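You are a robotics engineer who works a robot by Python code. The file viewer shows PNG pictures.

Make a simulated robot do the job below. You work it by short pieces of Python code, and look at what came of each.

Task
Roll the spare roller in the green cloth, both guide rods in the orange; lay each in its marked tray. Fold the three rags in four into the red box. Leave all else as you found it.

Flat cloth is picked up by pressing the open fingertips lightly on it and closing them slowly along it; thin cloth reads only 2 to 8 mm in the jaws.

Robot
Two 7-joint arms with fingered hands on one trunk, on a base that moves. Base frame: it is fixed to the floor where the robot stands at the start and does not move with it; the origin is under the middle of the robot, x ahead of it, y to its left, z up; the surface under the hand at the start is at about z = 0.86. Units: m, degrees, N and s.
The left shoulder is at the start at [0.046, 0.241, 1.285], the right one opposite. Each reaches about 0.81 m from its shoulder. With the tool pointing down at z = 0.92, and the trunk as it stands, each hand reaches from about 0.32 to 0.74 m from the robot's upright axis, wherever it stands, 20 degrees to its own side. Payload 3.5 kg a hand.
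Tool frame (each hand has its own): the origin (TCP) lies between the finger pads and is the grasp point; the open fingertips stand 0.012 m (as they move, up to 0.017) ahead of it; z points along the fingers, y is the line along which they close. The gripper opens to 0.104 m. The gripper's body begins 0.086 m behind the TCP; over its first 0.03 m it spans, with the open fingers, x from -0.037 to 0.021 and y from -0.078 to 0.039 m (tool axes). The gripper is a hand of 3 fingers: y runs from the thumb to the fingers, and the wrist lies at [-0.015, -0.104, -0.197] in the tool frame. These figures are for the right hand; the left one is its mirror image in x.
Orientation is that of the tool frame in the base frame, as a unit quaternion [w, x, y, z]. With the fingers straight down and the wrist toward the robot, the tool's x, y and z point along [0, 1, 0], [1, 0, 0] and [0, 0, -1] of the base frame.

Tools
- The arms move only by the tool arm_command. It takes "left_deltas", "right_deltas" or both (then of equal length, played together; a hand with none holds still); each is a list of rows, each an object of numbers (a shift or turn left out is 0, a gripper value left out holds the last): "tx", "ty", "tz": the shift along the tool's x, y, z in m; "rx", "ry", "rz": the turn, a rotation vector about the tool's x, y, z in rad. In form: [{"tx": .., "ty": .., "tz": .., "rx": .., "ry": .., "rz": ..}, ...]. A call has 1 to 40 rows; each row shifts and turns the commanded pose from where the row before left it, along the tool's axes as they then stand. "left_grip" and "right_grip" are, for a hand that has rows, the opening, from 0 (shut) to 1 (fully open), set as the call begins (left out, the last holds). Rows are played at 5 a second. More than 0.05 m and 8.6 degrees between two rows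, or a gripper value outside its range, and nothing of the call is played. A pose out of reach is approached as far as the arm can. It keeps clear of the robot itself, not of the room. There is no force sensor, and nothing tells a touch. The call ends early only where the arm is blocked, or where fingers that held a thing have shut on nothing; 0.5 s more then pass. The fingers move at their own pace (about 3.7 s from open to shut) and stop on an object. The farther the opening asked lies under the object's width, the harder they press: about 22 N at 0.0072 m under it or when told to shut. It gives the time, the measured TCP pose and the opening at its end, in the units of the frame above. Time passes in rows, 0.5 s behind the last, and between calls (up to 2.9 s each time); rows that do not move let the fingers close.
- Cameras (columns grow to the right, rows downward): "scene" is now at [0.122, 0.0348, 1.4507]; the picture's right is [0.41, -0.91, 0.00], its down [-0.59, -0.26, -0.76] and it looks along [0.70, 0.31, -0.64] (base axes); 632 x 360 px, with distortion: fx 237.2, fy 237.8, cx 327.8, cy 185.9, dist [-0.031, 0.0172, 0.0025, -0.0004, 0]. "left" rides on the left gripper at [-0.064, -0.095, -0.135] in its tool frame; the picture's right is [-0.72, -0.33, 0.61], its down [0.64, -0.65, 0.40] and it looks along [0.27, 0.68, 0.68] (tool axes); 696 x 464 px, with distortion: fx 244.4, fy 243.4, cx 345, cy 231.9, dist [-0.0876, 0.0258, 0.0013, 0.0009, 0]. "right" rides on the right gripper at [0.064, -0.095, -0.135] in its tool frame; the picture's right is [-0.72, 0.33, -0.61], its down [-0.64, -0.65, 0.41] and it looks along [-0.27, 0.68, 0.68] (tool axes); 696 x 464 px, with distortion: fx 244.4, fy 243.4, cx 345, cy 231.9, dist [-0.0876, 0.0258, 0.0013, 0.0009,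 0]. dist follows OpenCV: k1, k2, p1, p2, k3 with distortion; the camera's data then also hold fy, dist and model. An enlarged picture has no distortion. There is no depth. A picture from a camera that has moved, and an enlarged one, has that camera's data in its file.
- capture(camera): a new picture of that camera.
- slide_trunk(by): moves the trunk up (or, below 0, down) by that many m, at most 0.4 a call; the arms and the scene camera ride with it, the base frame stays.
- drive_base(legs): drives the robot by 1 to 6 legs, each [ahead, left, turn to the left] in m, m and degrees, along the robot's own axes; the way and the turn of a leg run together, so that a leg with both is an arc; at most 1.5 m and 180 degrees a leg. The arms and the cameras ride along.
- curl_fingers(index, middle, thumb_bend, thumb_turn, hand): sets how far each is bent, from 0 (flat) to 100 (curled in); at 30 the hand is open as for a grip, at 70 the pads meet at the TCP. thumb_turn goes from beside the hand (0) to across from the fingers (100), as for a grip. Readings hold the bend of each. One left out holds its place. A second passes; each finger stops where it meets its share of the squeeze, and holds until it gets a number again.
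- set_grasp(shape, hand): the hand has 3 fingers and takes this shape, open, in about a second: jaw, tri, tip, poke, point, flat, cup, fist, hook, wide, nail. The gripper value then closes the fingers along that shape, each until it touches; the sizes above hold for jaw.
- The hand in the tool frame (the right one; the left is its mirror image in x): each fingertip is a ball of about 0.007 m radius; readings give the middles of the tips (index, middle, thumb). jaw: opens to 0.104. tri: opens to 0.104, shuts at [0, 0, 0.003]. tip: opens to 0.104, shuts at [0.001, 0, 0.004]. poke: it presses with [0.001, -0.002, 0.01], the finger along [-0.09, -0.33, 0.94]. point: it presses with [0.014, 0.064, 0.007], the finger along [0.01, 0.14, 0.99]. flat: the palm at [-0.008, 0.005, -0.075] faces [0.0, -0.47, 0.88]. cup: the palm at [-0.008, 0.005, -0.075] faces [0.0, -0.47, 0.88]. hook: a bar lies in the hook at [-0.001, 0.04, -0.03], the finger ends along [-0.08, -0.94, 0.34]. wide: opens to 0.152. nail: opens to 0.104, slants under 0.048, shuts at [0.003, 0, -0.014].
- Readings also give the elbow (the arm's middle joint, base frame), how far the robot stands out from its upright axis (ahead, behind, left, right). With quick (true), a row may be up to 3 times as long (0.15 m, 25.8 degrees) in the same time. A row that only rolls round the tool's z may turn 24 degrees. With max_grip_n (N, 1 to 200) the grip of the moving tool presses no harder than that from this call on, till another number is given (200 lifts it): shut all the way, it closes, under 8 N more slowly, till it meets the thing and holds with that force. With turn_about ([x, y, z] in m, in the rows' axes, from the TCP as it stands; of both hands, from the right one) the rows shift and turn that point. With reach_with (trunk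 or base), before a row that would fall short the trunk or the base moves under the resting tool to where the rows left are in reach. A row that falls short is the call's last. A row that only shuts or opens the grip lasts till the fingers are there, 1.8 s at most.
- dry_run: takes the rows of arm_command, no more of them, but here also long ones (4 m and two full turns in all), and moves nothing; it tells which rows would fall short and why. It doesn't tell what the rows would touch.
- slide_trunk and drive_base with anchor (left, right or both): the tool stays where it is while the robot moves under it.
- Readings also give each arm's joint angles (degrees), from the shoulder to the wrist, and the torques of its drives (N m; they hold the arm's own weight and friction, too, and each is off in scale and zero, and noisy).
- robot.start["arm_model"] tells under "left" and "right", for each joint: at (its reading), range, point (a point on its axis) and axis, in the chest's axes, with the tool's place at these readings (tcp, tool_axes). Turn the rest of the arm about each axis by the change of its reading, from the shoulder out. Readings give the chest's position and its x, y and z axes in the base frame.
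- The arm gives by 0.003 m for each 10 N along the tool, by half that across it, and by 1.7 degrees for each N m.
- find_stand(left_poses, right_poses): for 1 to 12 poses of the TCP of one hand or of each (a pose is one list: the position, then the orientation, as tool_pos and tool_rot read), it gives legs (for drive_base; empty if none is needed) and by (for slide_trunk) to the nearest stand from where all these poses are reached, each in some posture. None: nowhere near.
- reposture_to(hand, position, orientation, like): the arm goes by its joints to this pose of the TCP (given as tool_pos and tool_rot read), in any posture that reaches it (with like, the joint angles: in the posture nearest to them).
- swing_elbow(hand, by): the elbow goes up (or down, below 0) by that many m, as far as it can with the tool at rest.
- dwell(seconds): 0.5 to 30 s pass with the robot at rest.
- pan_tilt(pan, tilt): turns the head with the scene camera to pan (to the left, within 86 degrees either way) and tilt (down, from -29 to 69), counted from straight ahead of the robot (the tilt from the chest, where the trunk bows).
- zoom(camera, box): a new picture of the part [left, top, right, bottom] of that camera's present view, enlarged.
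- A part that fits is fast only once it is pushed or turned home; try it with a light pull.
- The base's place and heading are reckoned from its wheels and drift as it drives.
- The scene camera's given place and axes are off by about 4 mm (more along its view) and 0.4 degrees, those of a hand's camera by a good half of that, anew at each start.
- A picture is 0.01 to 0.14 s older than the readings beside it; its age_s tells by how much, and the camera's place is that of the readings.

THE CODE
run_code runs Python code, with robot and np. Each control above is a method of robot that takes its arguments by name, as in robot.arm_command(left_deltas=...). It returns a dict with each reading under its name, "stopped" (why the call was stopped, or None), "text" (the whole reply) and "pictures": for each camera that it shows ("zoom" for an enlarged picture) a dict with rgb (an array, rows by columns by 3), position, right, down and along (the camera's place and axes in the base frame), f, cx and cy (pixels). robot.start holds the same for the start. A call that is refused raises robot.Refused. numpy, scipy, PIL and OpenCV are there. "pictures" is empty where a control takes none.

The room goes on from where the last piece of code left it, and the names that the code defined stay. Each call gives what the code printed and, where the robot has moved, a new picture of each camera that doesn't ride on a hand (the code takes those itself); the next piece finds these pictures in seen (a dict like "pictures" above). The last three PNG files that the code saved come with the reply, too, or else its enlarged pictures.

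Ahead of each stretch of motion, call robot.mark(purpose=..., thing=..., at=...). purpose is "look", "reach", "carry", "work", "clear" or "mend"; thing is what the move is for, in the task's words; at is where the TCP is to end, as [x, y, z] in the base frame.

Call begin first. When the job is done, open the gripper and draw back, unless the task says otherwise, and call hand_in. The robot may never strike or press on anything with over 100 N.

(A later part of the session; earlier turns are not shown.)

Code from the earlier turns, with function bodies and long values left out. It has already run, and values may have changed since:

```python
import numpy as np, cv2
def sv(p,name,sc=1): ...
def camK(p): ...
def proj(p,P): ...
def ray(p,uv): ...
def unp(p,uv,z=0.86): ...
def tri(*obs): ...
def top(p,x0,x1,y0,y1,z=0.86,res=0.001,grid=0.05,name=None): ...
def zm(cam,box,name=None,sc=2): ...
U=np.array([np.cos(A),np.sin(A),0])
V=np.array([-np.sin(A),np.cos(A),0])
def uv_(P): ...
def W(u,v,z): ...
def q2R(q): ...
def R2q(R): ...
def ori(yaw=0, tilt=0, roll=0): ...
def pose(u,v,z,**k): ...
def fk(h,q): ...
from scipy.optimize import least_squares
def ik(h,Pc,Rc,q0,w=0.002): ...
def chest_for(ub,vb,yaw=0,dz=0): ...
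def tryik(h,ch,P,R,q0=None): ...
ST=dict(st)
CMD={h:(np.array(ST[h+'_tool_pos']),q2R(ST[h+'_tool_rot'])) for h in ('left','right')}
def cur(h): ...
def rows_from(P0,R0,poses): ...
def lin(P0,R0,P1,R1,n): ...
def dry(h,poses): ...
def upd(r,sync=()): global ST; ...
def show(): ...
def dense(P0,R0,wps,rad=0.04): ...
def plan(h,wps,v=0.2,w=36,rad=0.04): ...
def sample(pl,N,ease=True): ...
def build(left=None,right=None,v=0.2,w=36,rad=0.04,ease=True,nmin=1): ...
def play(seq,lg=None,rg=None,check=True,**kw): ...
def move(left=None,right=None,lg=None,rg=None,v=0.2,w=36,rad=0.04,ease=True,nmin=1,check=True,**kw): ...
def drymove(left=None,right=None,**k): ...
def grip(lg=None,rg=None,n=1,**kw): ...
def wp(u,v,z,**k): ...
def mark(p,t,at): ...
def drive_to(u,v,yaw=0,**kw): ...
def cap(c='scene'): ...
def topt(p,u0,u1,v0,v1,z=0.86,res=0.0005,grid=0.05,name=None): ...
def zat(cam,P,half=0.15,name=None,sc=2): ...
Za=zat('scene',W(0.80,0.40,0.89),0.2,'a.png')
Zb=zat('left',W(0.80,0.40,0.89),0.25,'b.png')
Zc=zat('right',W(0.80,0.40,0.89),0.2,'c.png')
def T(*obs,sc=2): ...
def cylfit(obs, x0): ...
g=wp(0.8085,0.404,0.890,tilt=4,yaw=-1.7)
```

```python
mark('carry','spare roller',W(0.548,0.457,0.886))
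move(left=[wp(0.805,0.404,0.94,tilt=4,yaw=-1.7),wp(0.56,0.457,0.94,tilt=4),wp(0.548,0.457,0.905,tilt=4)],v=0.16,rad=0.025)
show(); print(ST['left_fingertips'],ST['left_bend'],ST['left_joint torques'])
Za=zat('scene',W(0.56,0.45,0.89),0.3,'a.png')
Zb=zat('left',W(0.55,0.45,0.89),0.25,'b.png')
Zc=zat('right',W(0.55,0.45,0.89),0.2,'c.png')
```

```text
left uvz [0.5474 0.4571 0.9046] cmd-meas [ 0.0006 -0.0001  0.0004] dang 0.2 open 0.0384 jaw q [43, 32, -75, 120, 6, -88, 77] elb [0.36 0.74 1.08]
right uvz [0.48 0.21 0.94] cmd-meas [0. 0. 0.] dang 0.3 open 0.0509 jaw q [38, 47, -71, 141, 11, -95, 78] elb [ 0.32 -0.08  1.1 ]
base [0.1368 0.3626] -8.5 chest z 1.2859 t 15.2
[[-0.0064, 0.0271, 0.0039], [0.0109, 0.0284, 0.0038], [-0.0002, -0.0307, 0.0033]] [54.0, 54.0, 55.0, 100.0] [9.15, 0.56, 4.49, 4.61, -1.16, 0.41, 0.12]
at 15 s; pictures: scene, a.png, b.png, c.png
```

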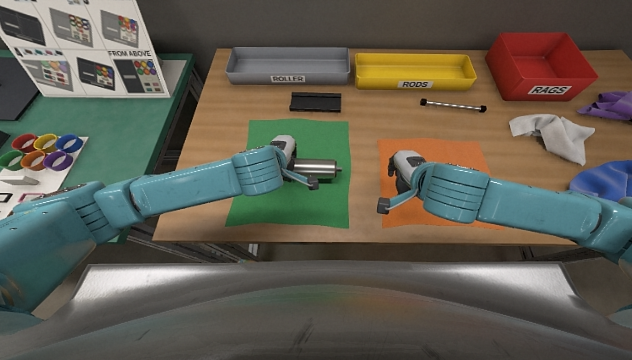

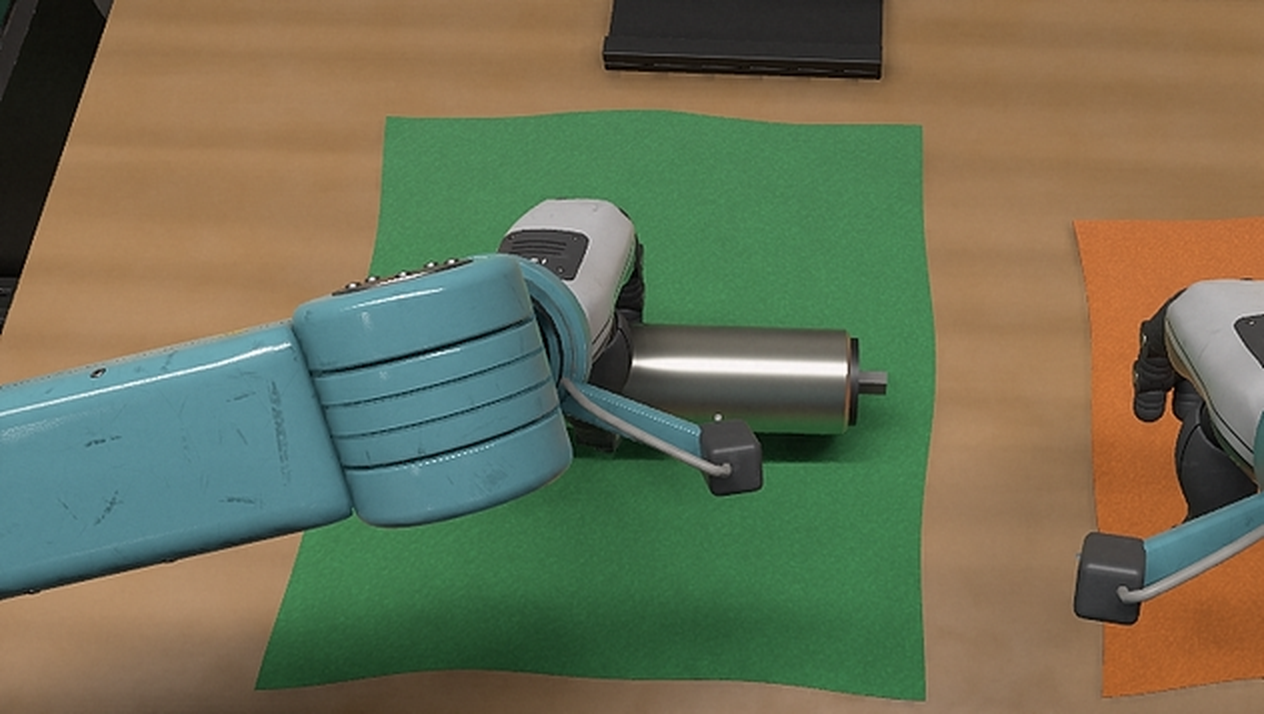

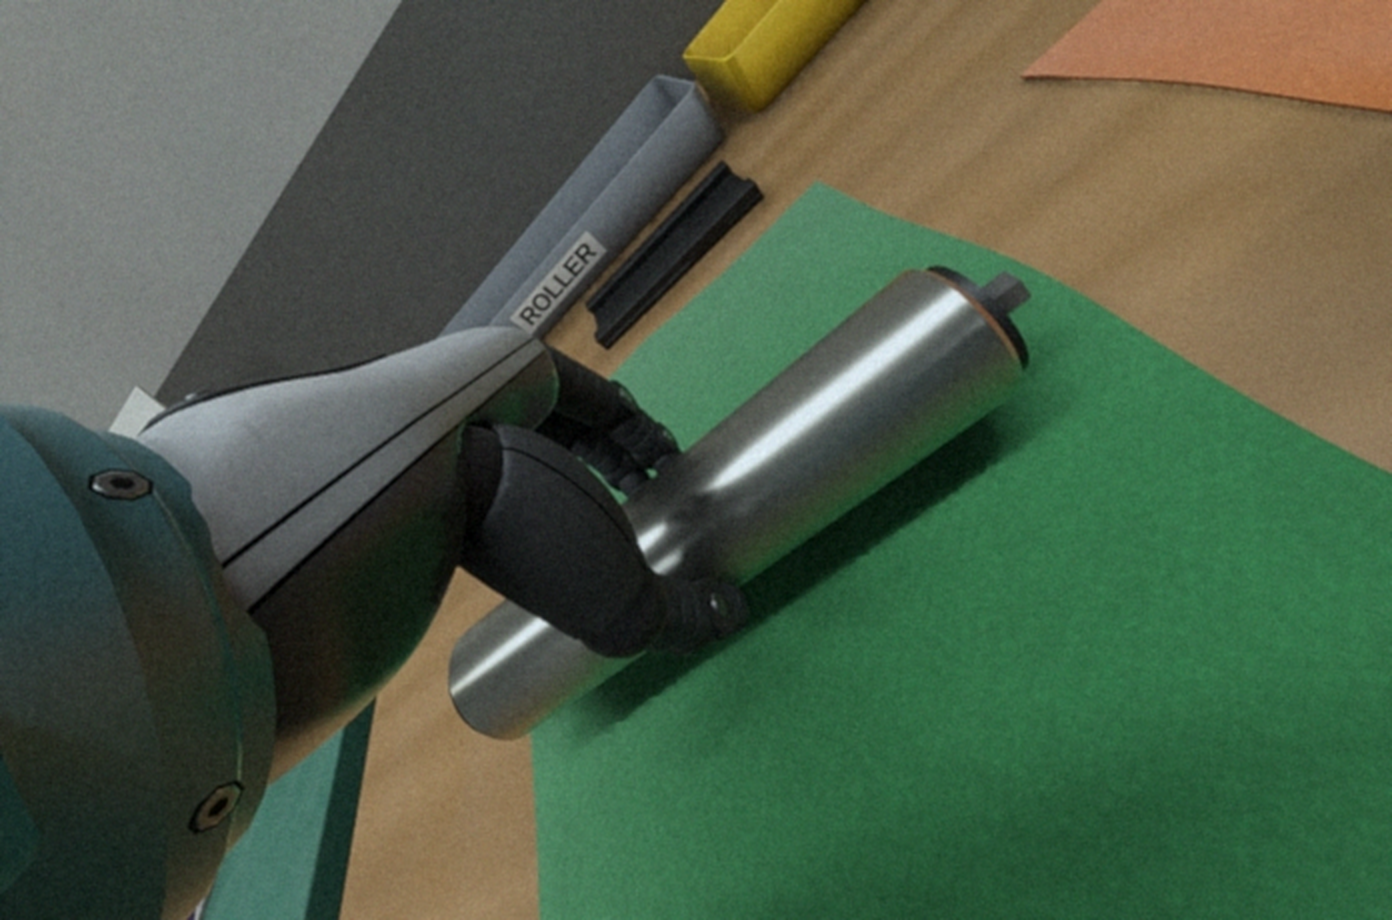

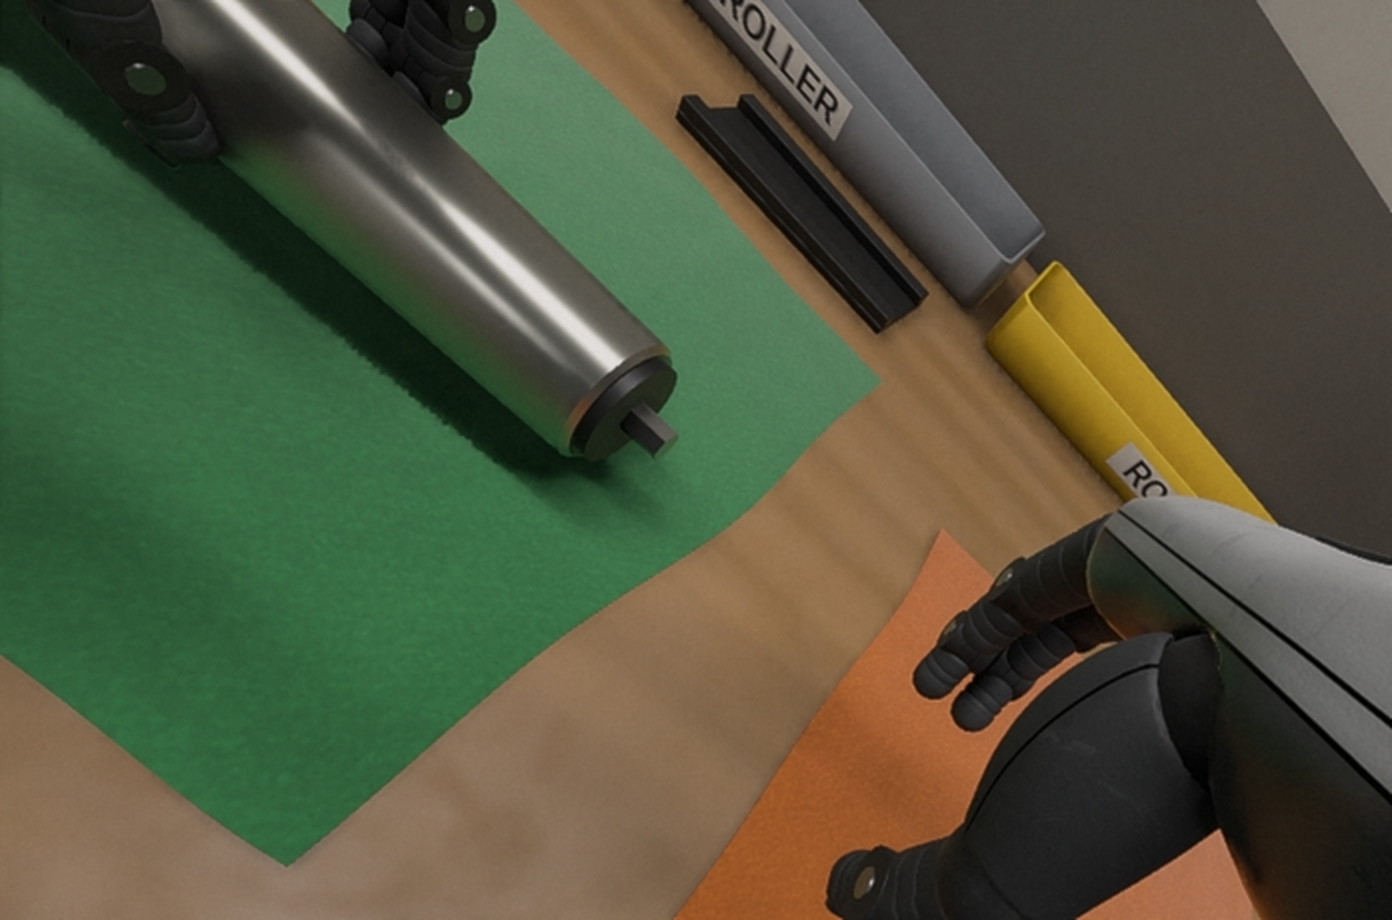

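```python
T((Za,(887,382)),(Zb,(1020,284)),(Zc,(667,445)))
T((Za,(925,701)),(Zc,(288,866)))
T((Za,(921,126)),(Zb,(818,181)),(Zc,(882,380)))
T((Za,(1073,220)),(Zb,(1023,75)),(Zc,(941,528)))
x=cylfit([(Za,(660,325)),(Za,(840,330)),(Za,(780,433)),(Za,(840,435)),(Zb,(890,280)),(Zb,(700,441)),(Zb,(1010,376)),(Zb,(560,713)),(Zb,(490,614)),(Zc,(240,169)),(Zc,(550,441)),(Zc,(640,319)),(Zc,(470,147))],[0.55,0,0.9,0.025])
print(uv_(unp(Za,np.array([(255,689),(925,701),(921,126),(386,117),(600,677)])/2,0.859)))
```

```text
[0.5425 0.3284 0.9026] [0.0014, 0.0017, 0.0019]
[0.3997 0.3118 0.8655] [0.002, 0.002]
[0.7304 0.3034 0.8641] [0.0024, 0.0017, 0.002]
[0.6648 0.2241 0.8655] [0.0024, 0.002, 0.003]
[0.5425 0.0272 0.9062 0.024 ] [-0.0006 -0.0003  0.0008  0.0008  0.0011  0.0005 -0.0059  0.      0.0013
  0.0013  0.0029 -0.0022  0.0002]
[[0.4053 0.6147 0.859 ]
 [0.403  0.3123 0.859 ]
 [0.7345 0.305  0.859 ]
 [0.7378 0.6076 0.859 ]
 [0.4126 0.4594 0.859 ]]
at 15 s; pictures: none, as the robot has not moved
```

```python
g=wp(0.548,0.458,0.885,tilt=4,yaw=0.6)
mark('carry','spare roller',g)
move(left=[g],v=0.04)
show(); print(ST['left_joint torques'])
mark('clear','spare roller',g)
grip(lg=0.72)
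show()
Za=zat('scene',W(0.56,0.45,0.89),0.3,'a.png')
Zc=zat('right',W(0.55,0.45,0.89),0.2,'c.png')
```

```text
left uvz [0.5481 0.458  0.8858] cmd-meas [-0.0001  0.     -0.0008] dang 0.3 open 0.0394 jaw q [41, 32, -76, 118, 4, -86, 78] elb [0.35 0.74 1.07]
right uvz [0.4798 0.2101 0.94  ] cmd-meas [ 0.0002 -0.0001  0.    ] dang 0.3 open 0.0509 jaw q [38, 47, -71, 141, 11, -95, 78] elb [ 0.32 -0.08  1.1 ]
base [0.1368 0.3626] -8.5 chest z 1.2859 t 16.6
[8.19, -0.29, 3.54, 4.57, -0.9, 0.2, 0.14]
left uvz [0.5479 0.4579 0.8848] cmd-meas [0.0001 0.0001 0.0002] dang 0.3 open 0.0746 jaw q [41, 32, -76, 118, 4, -85, 78] elb [0.35 0.74 1.07]
right uvz [0.4797 0.21   0.94  ] cmd-meas [0.0003 0.     0.    ] dang 0.3 open 0.0509 jaw q [38, 47, -71, 141, 11, -95, 78] elb [ 0.32 -0.08  1.1 ]
base [0.1368 0.3626] -8.5 chest z 1.2859 t 17.9
at 18 s; pictures: scene, a.png, c.png
```

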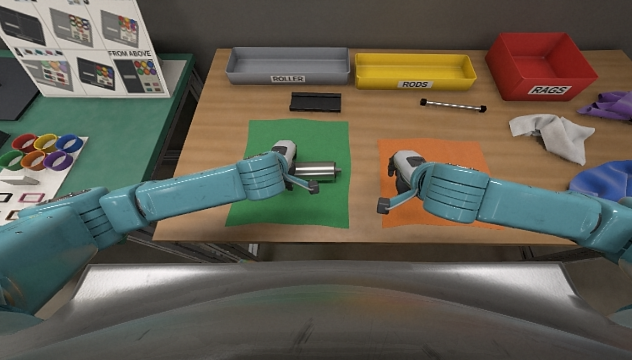

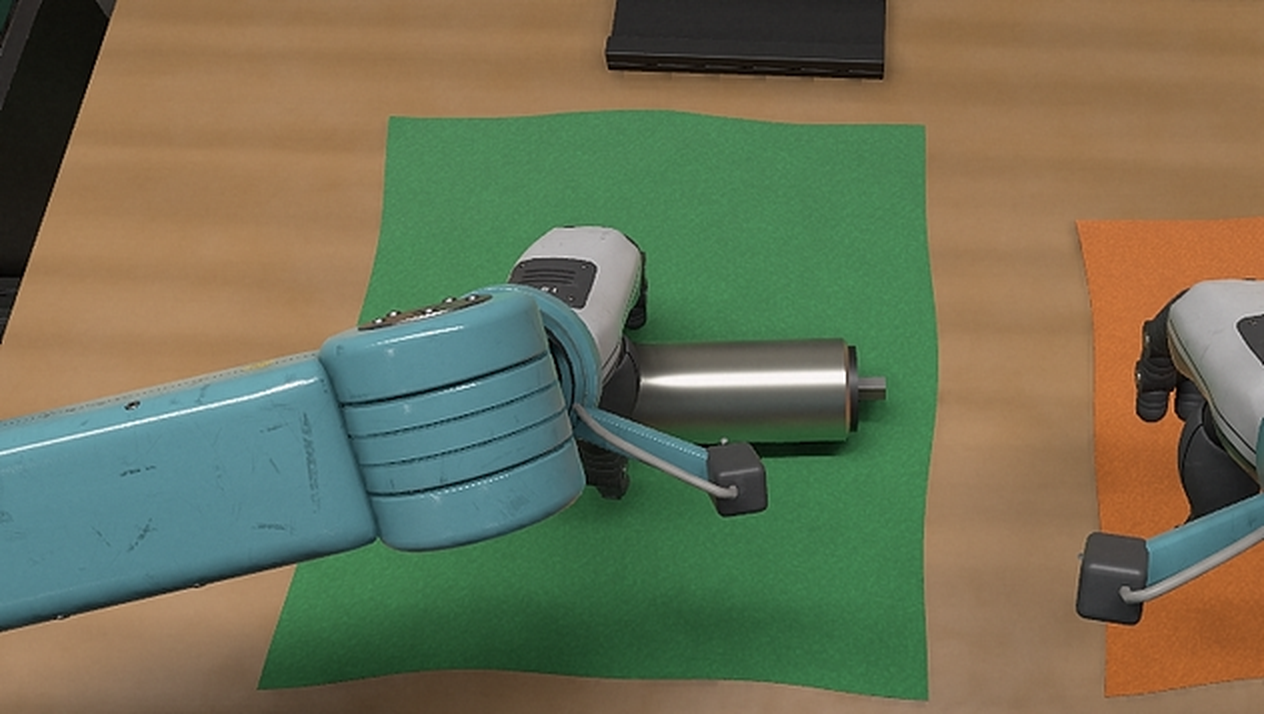

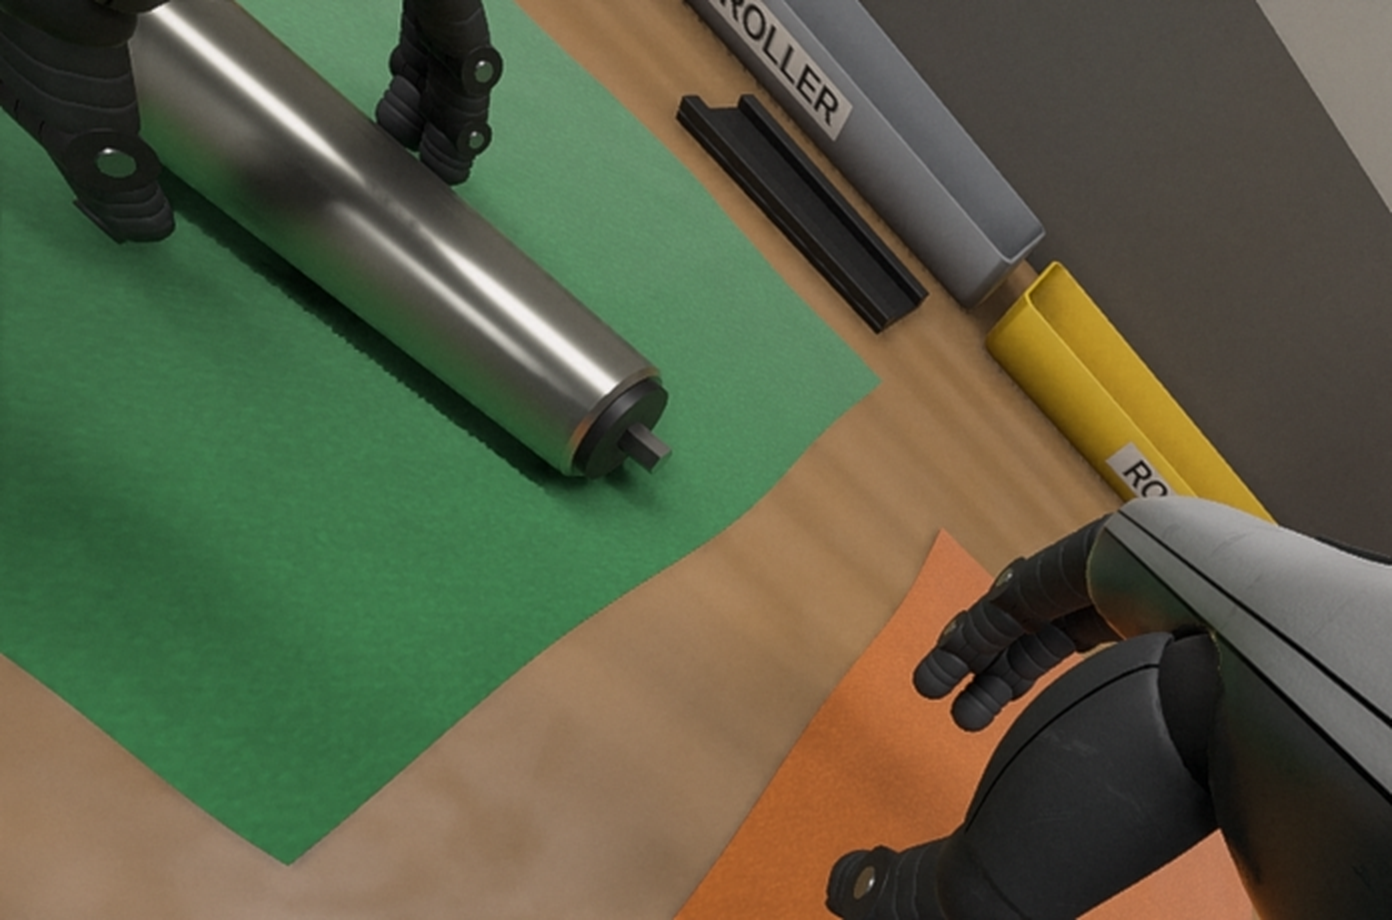

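```python
for yw in (90,70):
    print(yw,drymove(left=[wp(0.548,0.458,0.95,tilt=2),wp(0.44,0.565,0.93,yaw=-yw*0.8),wp(0.422,0.575,0.87,yaw=-yw),wp(0.50,0.575,0.94,yaw=-yw),wp(0.6,0.575,0.88,yaw=-yw)],
      right=[wp(0.47,0.28,0.94,yaw=yw*.3),wp(0.44,0.345,0.92,yaw=yw*0.8),wp(0.42,0.352,0.87,yaw=yw),wp(0.50,0.352,0.94,yaw=yw),wp(0.6,0.352,0.88,yaw=yw)]))
print(ST['right_fingertips'],ST['right_bend'],ST['right_opening'])
```

```text
90 every row is in reach
left fingertips at the last pose, as now bent (base frame): [[0.669, 0.431, 0.876], [0.686, 0.428, 0.876], [0.689, 0.519, 0.877]]
right fingertips at the last pose, as now bent (base frame): [[0.647, 0.287, 0.876], [0.664, 0.284, 0.876], [0.642, 0.22, 0.877]]
70 every row is in reach
left fingertips at the last pose, as now bent (base frame): [[0.685, 0.43, 0.876], [0.702, 0.433, 0.876], [0.674, 0.519, 0.877]]
right fingertips at the last pose, as now bent (base frame): [[0.658, 0.285, 0.876], [0.673, 0.277, 0.876], [0.631, 0.224, 0.877]]
[[0.006, 0.0325, 0.0048], [-0.0114, 0.0324, 0.0034], [0.0001, -0.0338, 0.0032]] [50.0, 50.0, 50.0, 100.0] 0.0509
at 18 s; pictures: scene
```

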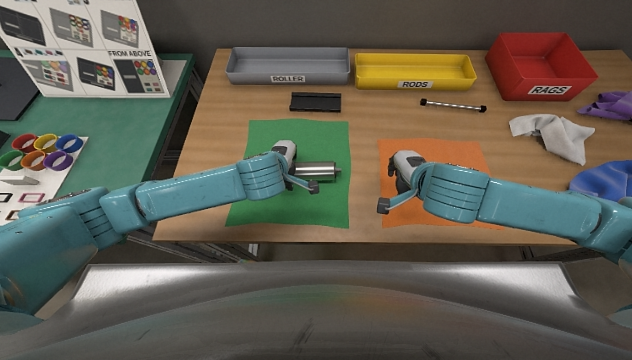

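```python
gl=wp(0.421,0.581,0.872,yaw=-90); gr=wp(0.419,0.346,0.872,yaw=90)
mark('clear','spare roller',W(0.548,0.458,0.94))
move(left=[wp(0.548,0.458,0.94,tilt=2,yaw=-3)],v=0.2,ease=False)
mark('reach','green cloth',gl)
move(left=[wp(0.45,0.565,0.94,yaw=-70),wp(0.421,0.581,0.885,yaw=-90)],right=[wp(0.44,0.33,0.93,yaw=70),wp(0.419,0.346,0.885,yaw=90)],lg=0.35,rg=0.35,w=42)
show()
Za=zat('scene',W(0.5,0.46,0.87),0.3,'a.png')
Zb=zat('left',W(0.42,0.55,0.87),0.15,'b.png')
Zc=zat('right',W(0.42,0.37,0.87),0.15,'c.png')
print(ST['left_fingertips'],ST['right_fingertips'])
```

```text
left uvz [0.4207 0.5804 0.8848] cmd-meas [0.0003 0.0006 0.0002] dang 0.4 open 0.0379 jaw q [55, 71, -90, 121, 92, -39, -55] elb [0.28 0.88 1.21]
right uvz [0.4191 0.3457 0.8853] cmd-meas [-0.0001  0.0003 -0.0003] dang 0.2 open 0.0358 jaw q [59, 36, -95, 120, 55, -46, -4] elb [ 0.4  -0.03  1.13]
base [0.1368 0.3626] -8.5 chest z 1.2866 t 21.7
[[-0.0052, 0.0255, 0.0037], [0.011, 0.026, 0.0032], [0.0003, -0.026, 0.0034]] [[0.0067, 0.0248, 0.0045], [-0.0102, 0.0243, 0.0039], [0.0, -0.0263, 0.0019]]
at 22 s; pictures: scene, a.png, b.png, c.png
```

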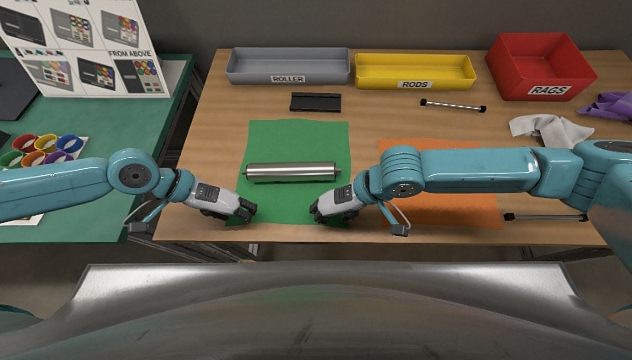

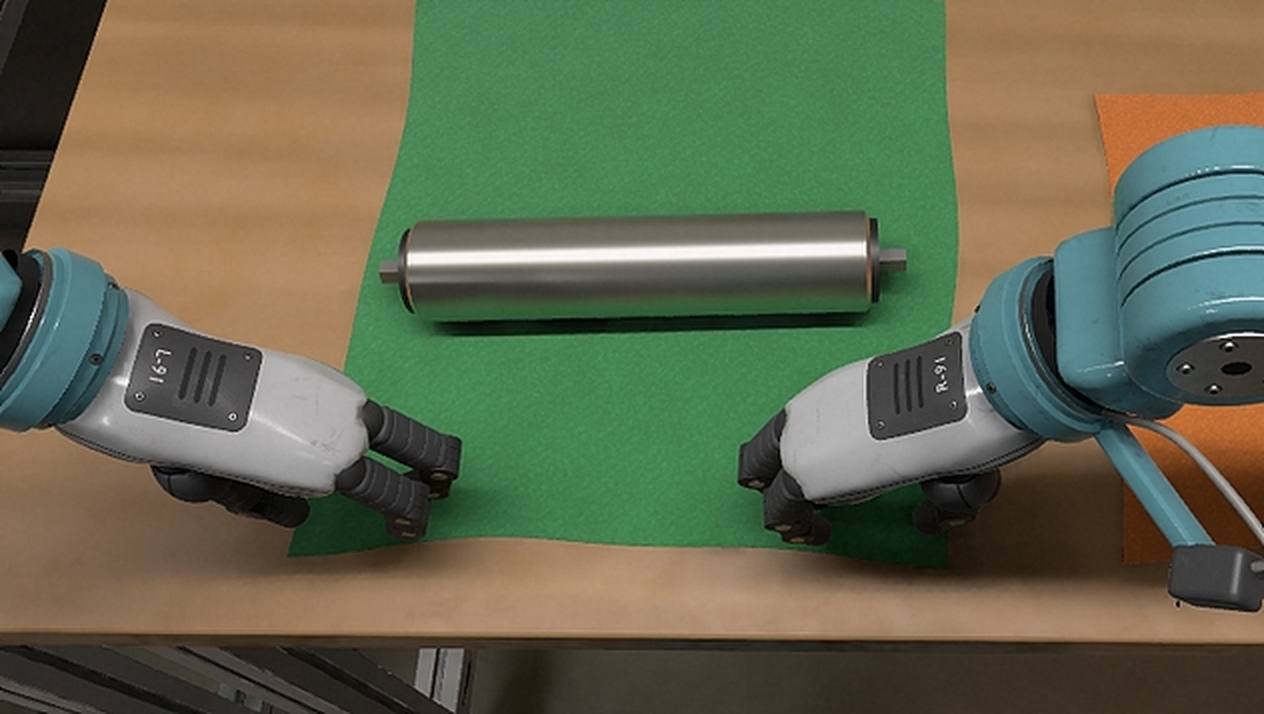

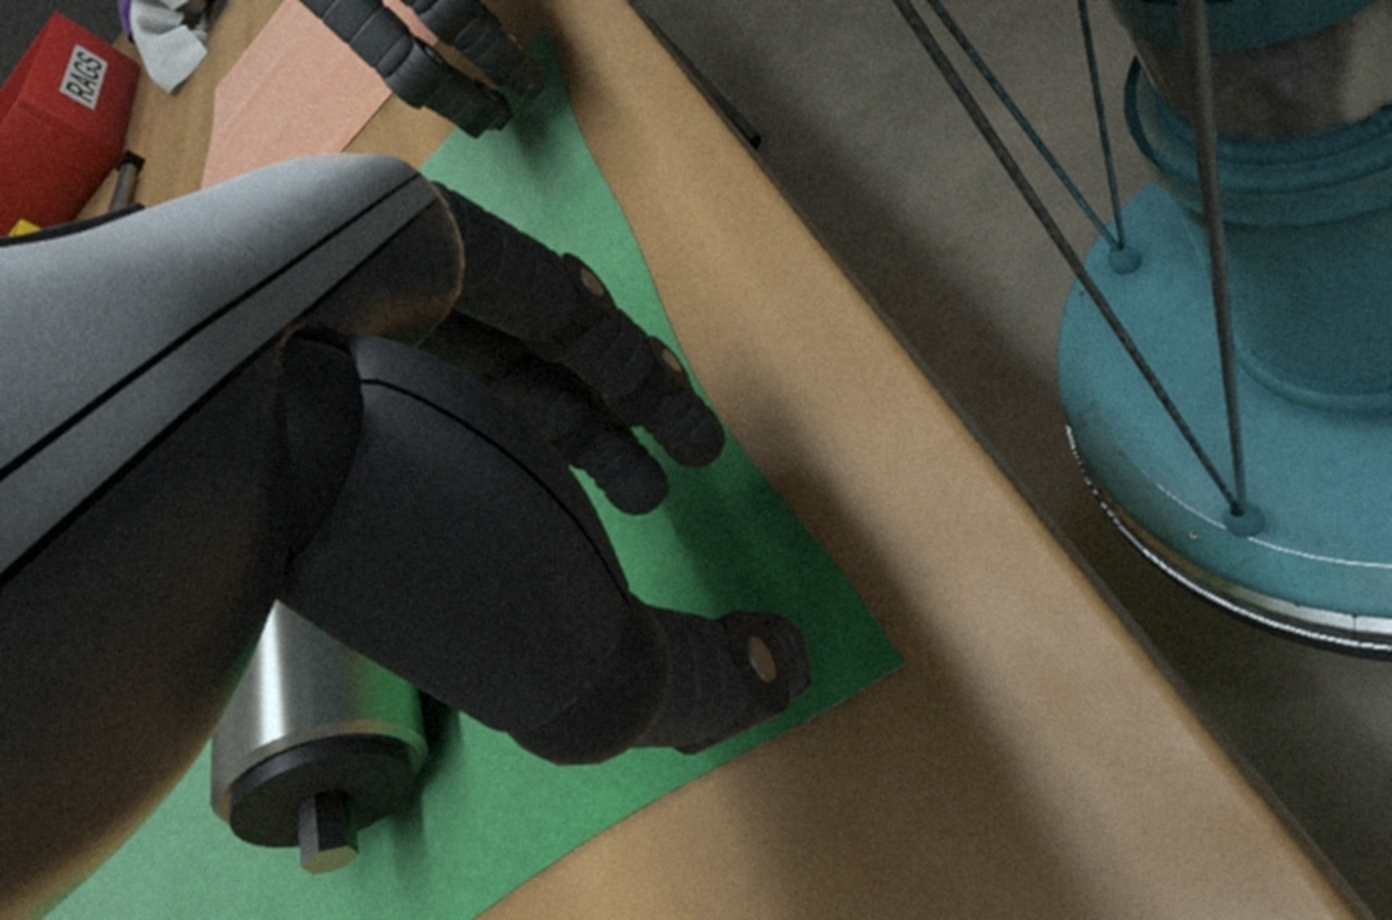

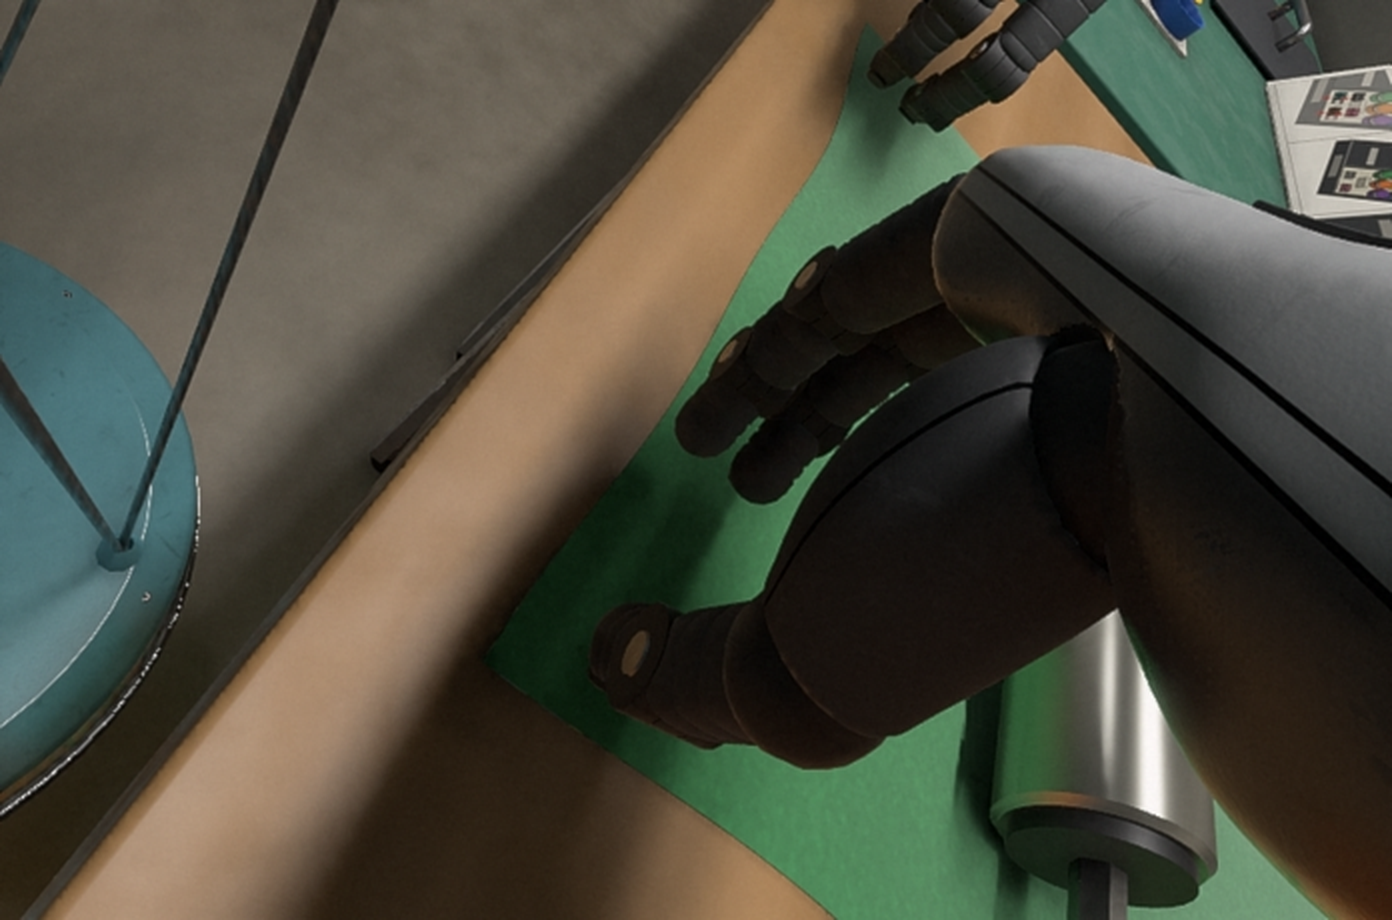

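```python
gl=wp(0.421,0.581,0.870,yaw=-90); gr=wp(0.420,0.346,0.870,yaw=90)
t0=(ST['left_joint torques'],ST['right_joint torques'])
move(left=[gl],right=[gr],v=0.04)
show(); print(np.array(ST['left_joint torques'])-t0[0],np.array(ST['right_joint torques'])-t0[1])
print(ST['left_fingertips'],ST['right_fingertips'])
Zb=zat('left',W(0.42,0.57,0.87),0.07,'b.png')
Zc=zat('right',W(0.42,0.35,0.87),0.07,'c.png')
```

```text
left uvz [0.4209 0.5807 0.8718] cmd-meas [ 0.0001  0.0003 -0.0018] dang 0.3 open 0.0382 jaw q [54, 70, -90, 119, 90, -38, -56] elb [0.28 0.88 1.2 ]
right uvz [0.4201 0.3463 0.872 ] cmd-meas [-0.0001 -0.0003 -0.002 ] dang 0.2 open 0.036 jaw q [58, 36, -95, 117, 54, -44, -5] elb [ 0.4  -0.03  1.13]
base [0.1368 0.3626] -8.5 chest z 1.2867 t 22.7
[-0.57  0.39 -1.39 -0.57 -0.32 -0.12 -0.04] [-1.7   0.58 -1.3  -0.72 -0.2  -0.52 -0.01]
[[-0.0064, 0.0249, 0.0028], [0.0111, 0.0251, 0.0035], [0.0004, -0.0277, 0.0026]] [[0.0067, 0.0248, 0.0045], [-0.0102, 0.0243, 0.0039], [0.0, -0.0263, 0.0019]]
at 23 s; pictures: scene, b.png, c.png
```

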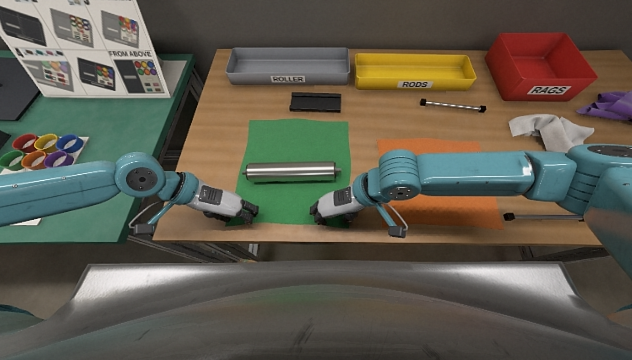

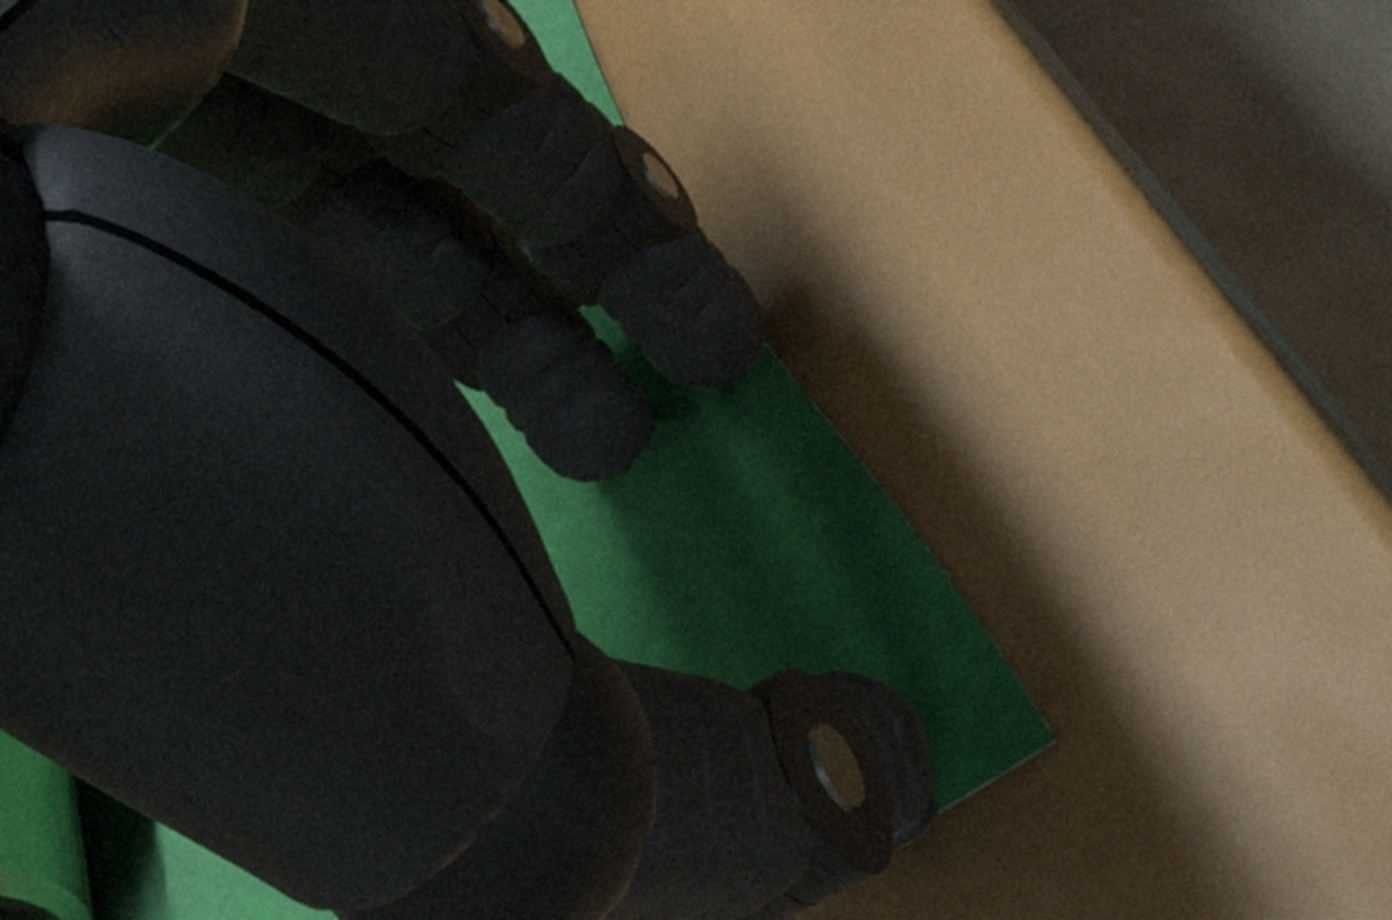

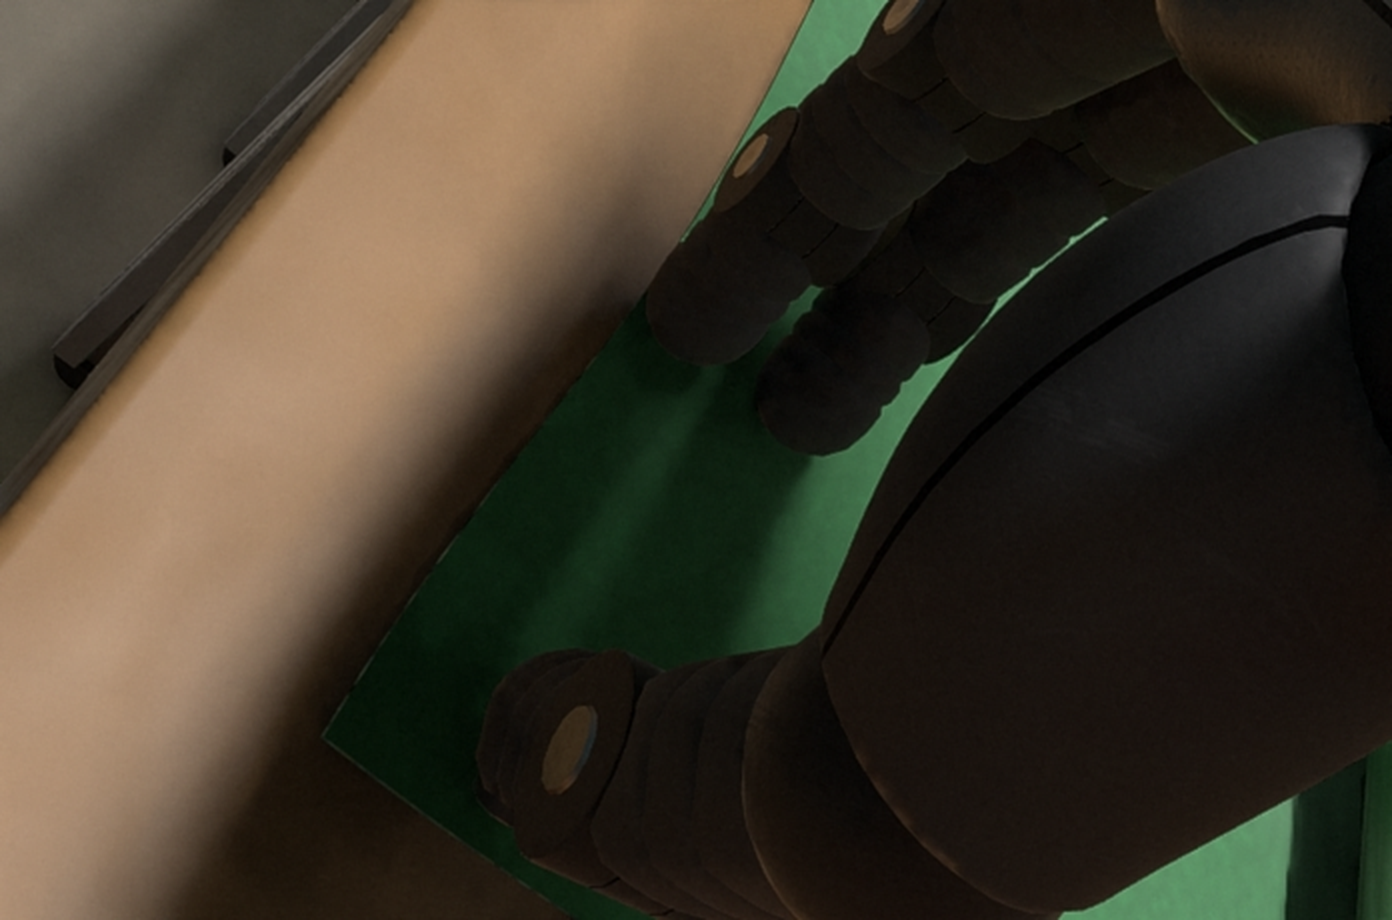

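```python
def pinch(hands,shift=0.015,n=7,extra=3,g=0.0,**kw):
    seq={}
    for h in hands:
        P,R=CMD[h]; d=R.apply([0,1,0]); d[2]=0; d/=np.linalg.norm(d)
        s=shift[h] if isinstance(shift,dict) else shift
        seq[h]=[(P+d*s*min(1,(i+1)/n),R) for i in range(n+extra)]
    return play(seq,lg=g if 'left' in hands else None,rg=g if 'right' in hands else None,check=False,**kw)
mark('work','green cloth',W(0.421,0.566,0.87))
pinch(['left','right'],0.014)
show()
print(ST['left_fingertips'],ST['right_fingertips'])
Za=zat('scene',W(0.5,0.46,0.87),0.3,'a.png')
Zb=zat('left',W(0.42,0.565,0.87),0.07,'b.png')
Zc=zat('right',W(0.42,0.36,0.87),0.07,'c.png')
```

```text
left uvz [0.4219 0.5656 0.873 ] cmd-meas [-0.0009  0.0014 -0.003 ] dang 0.4 open 0.0 jaw q [54, 68, -90, 120, 87, -38, -51] elb [0.29 0.87 1.19]
right uvz [0.4195 0.3609 0.8724] cmd-meas [ 0.0005 -0.0009 -0.0024] dang 0.2 open 0.0 jaw q [58, 33, -95, 116, 53, -46, -3] elb [ 0.4  -0.02  1.12]
base [0.1368 0.3626] -8.5 chest z 1.2866 t 25.3
[[-0.0067, 0.0009, 0.0039], [0.0082, 0.0044, 0.0053], [0.0028, -0.0045, 0.0033]] [[0.0057, -0.0015, 0.0021], [-0.0129, 0.0, 0.0041], [-0.0011, -0.0062, 0.0022]]
at 26 s; pictures: scene, a.png, b.png, c.png
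```

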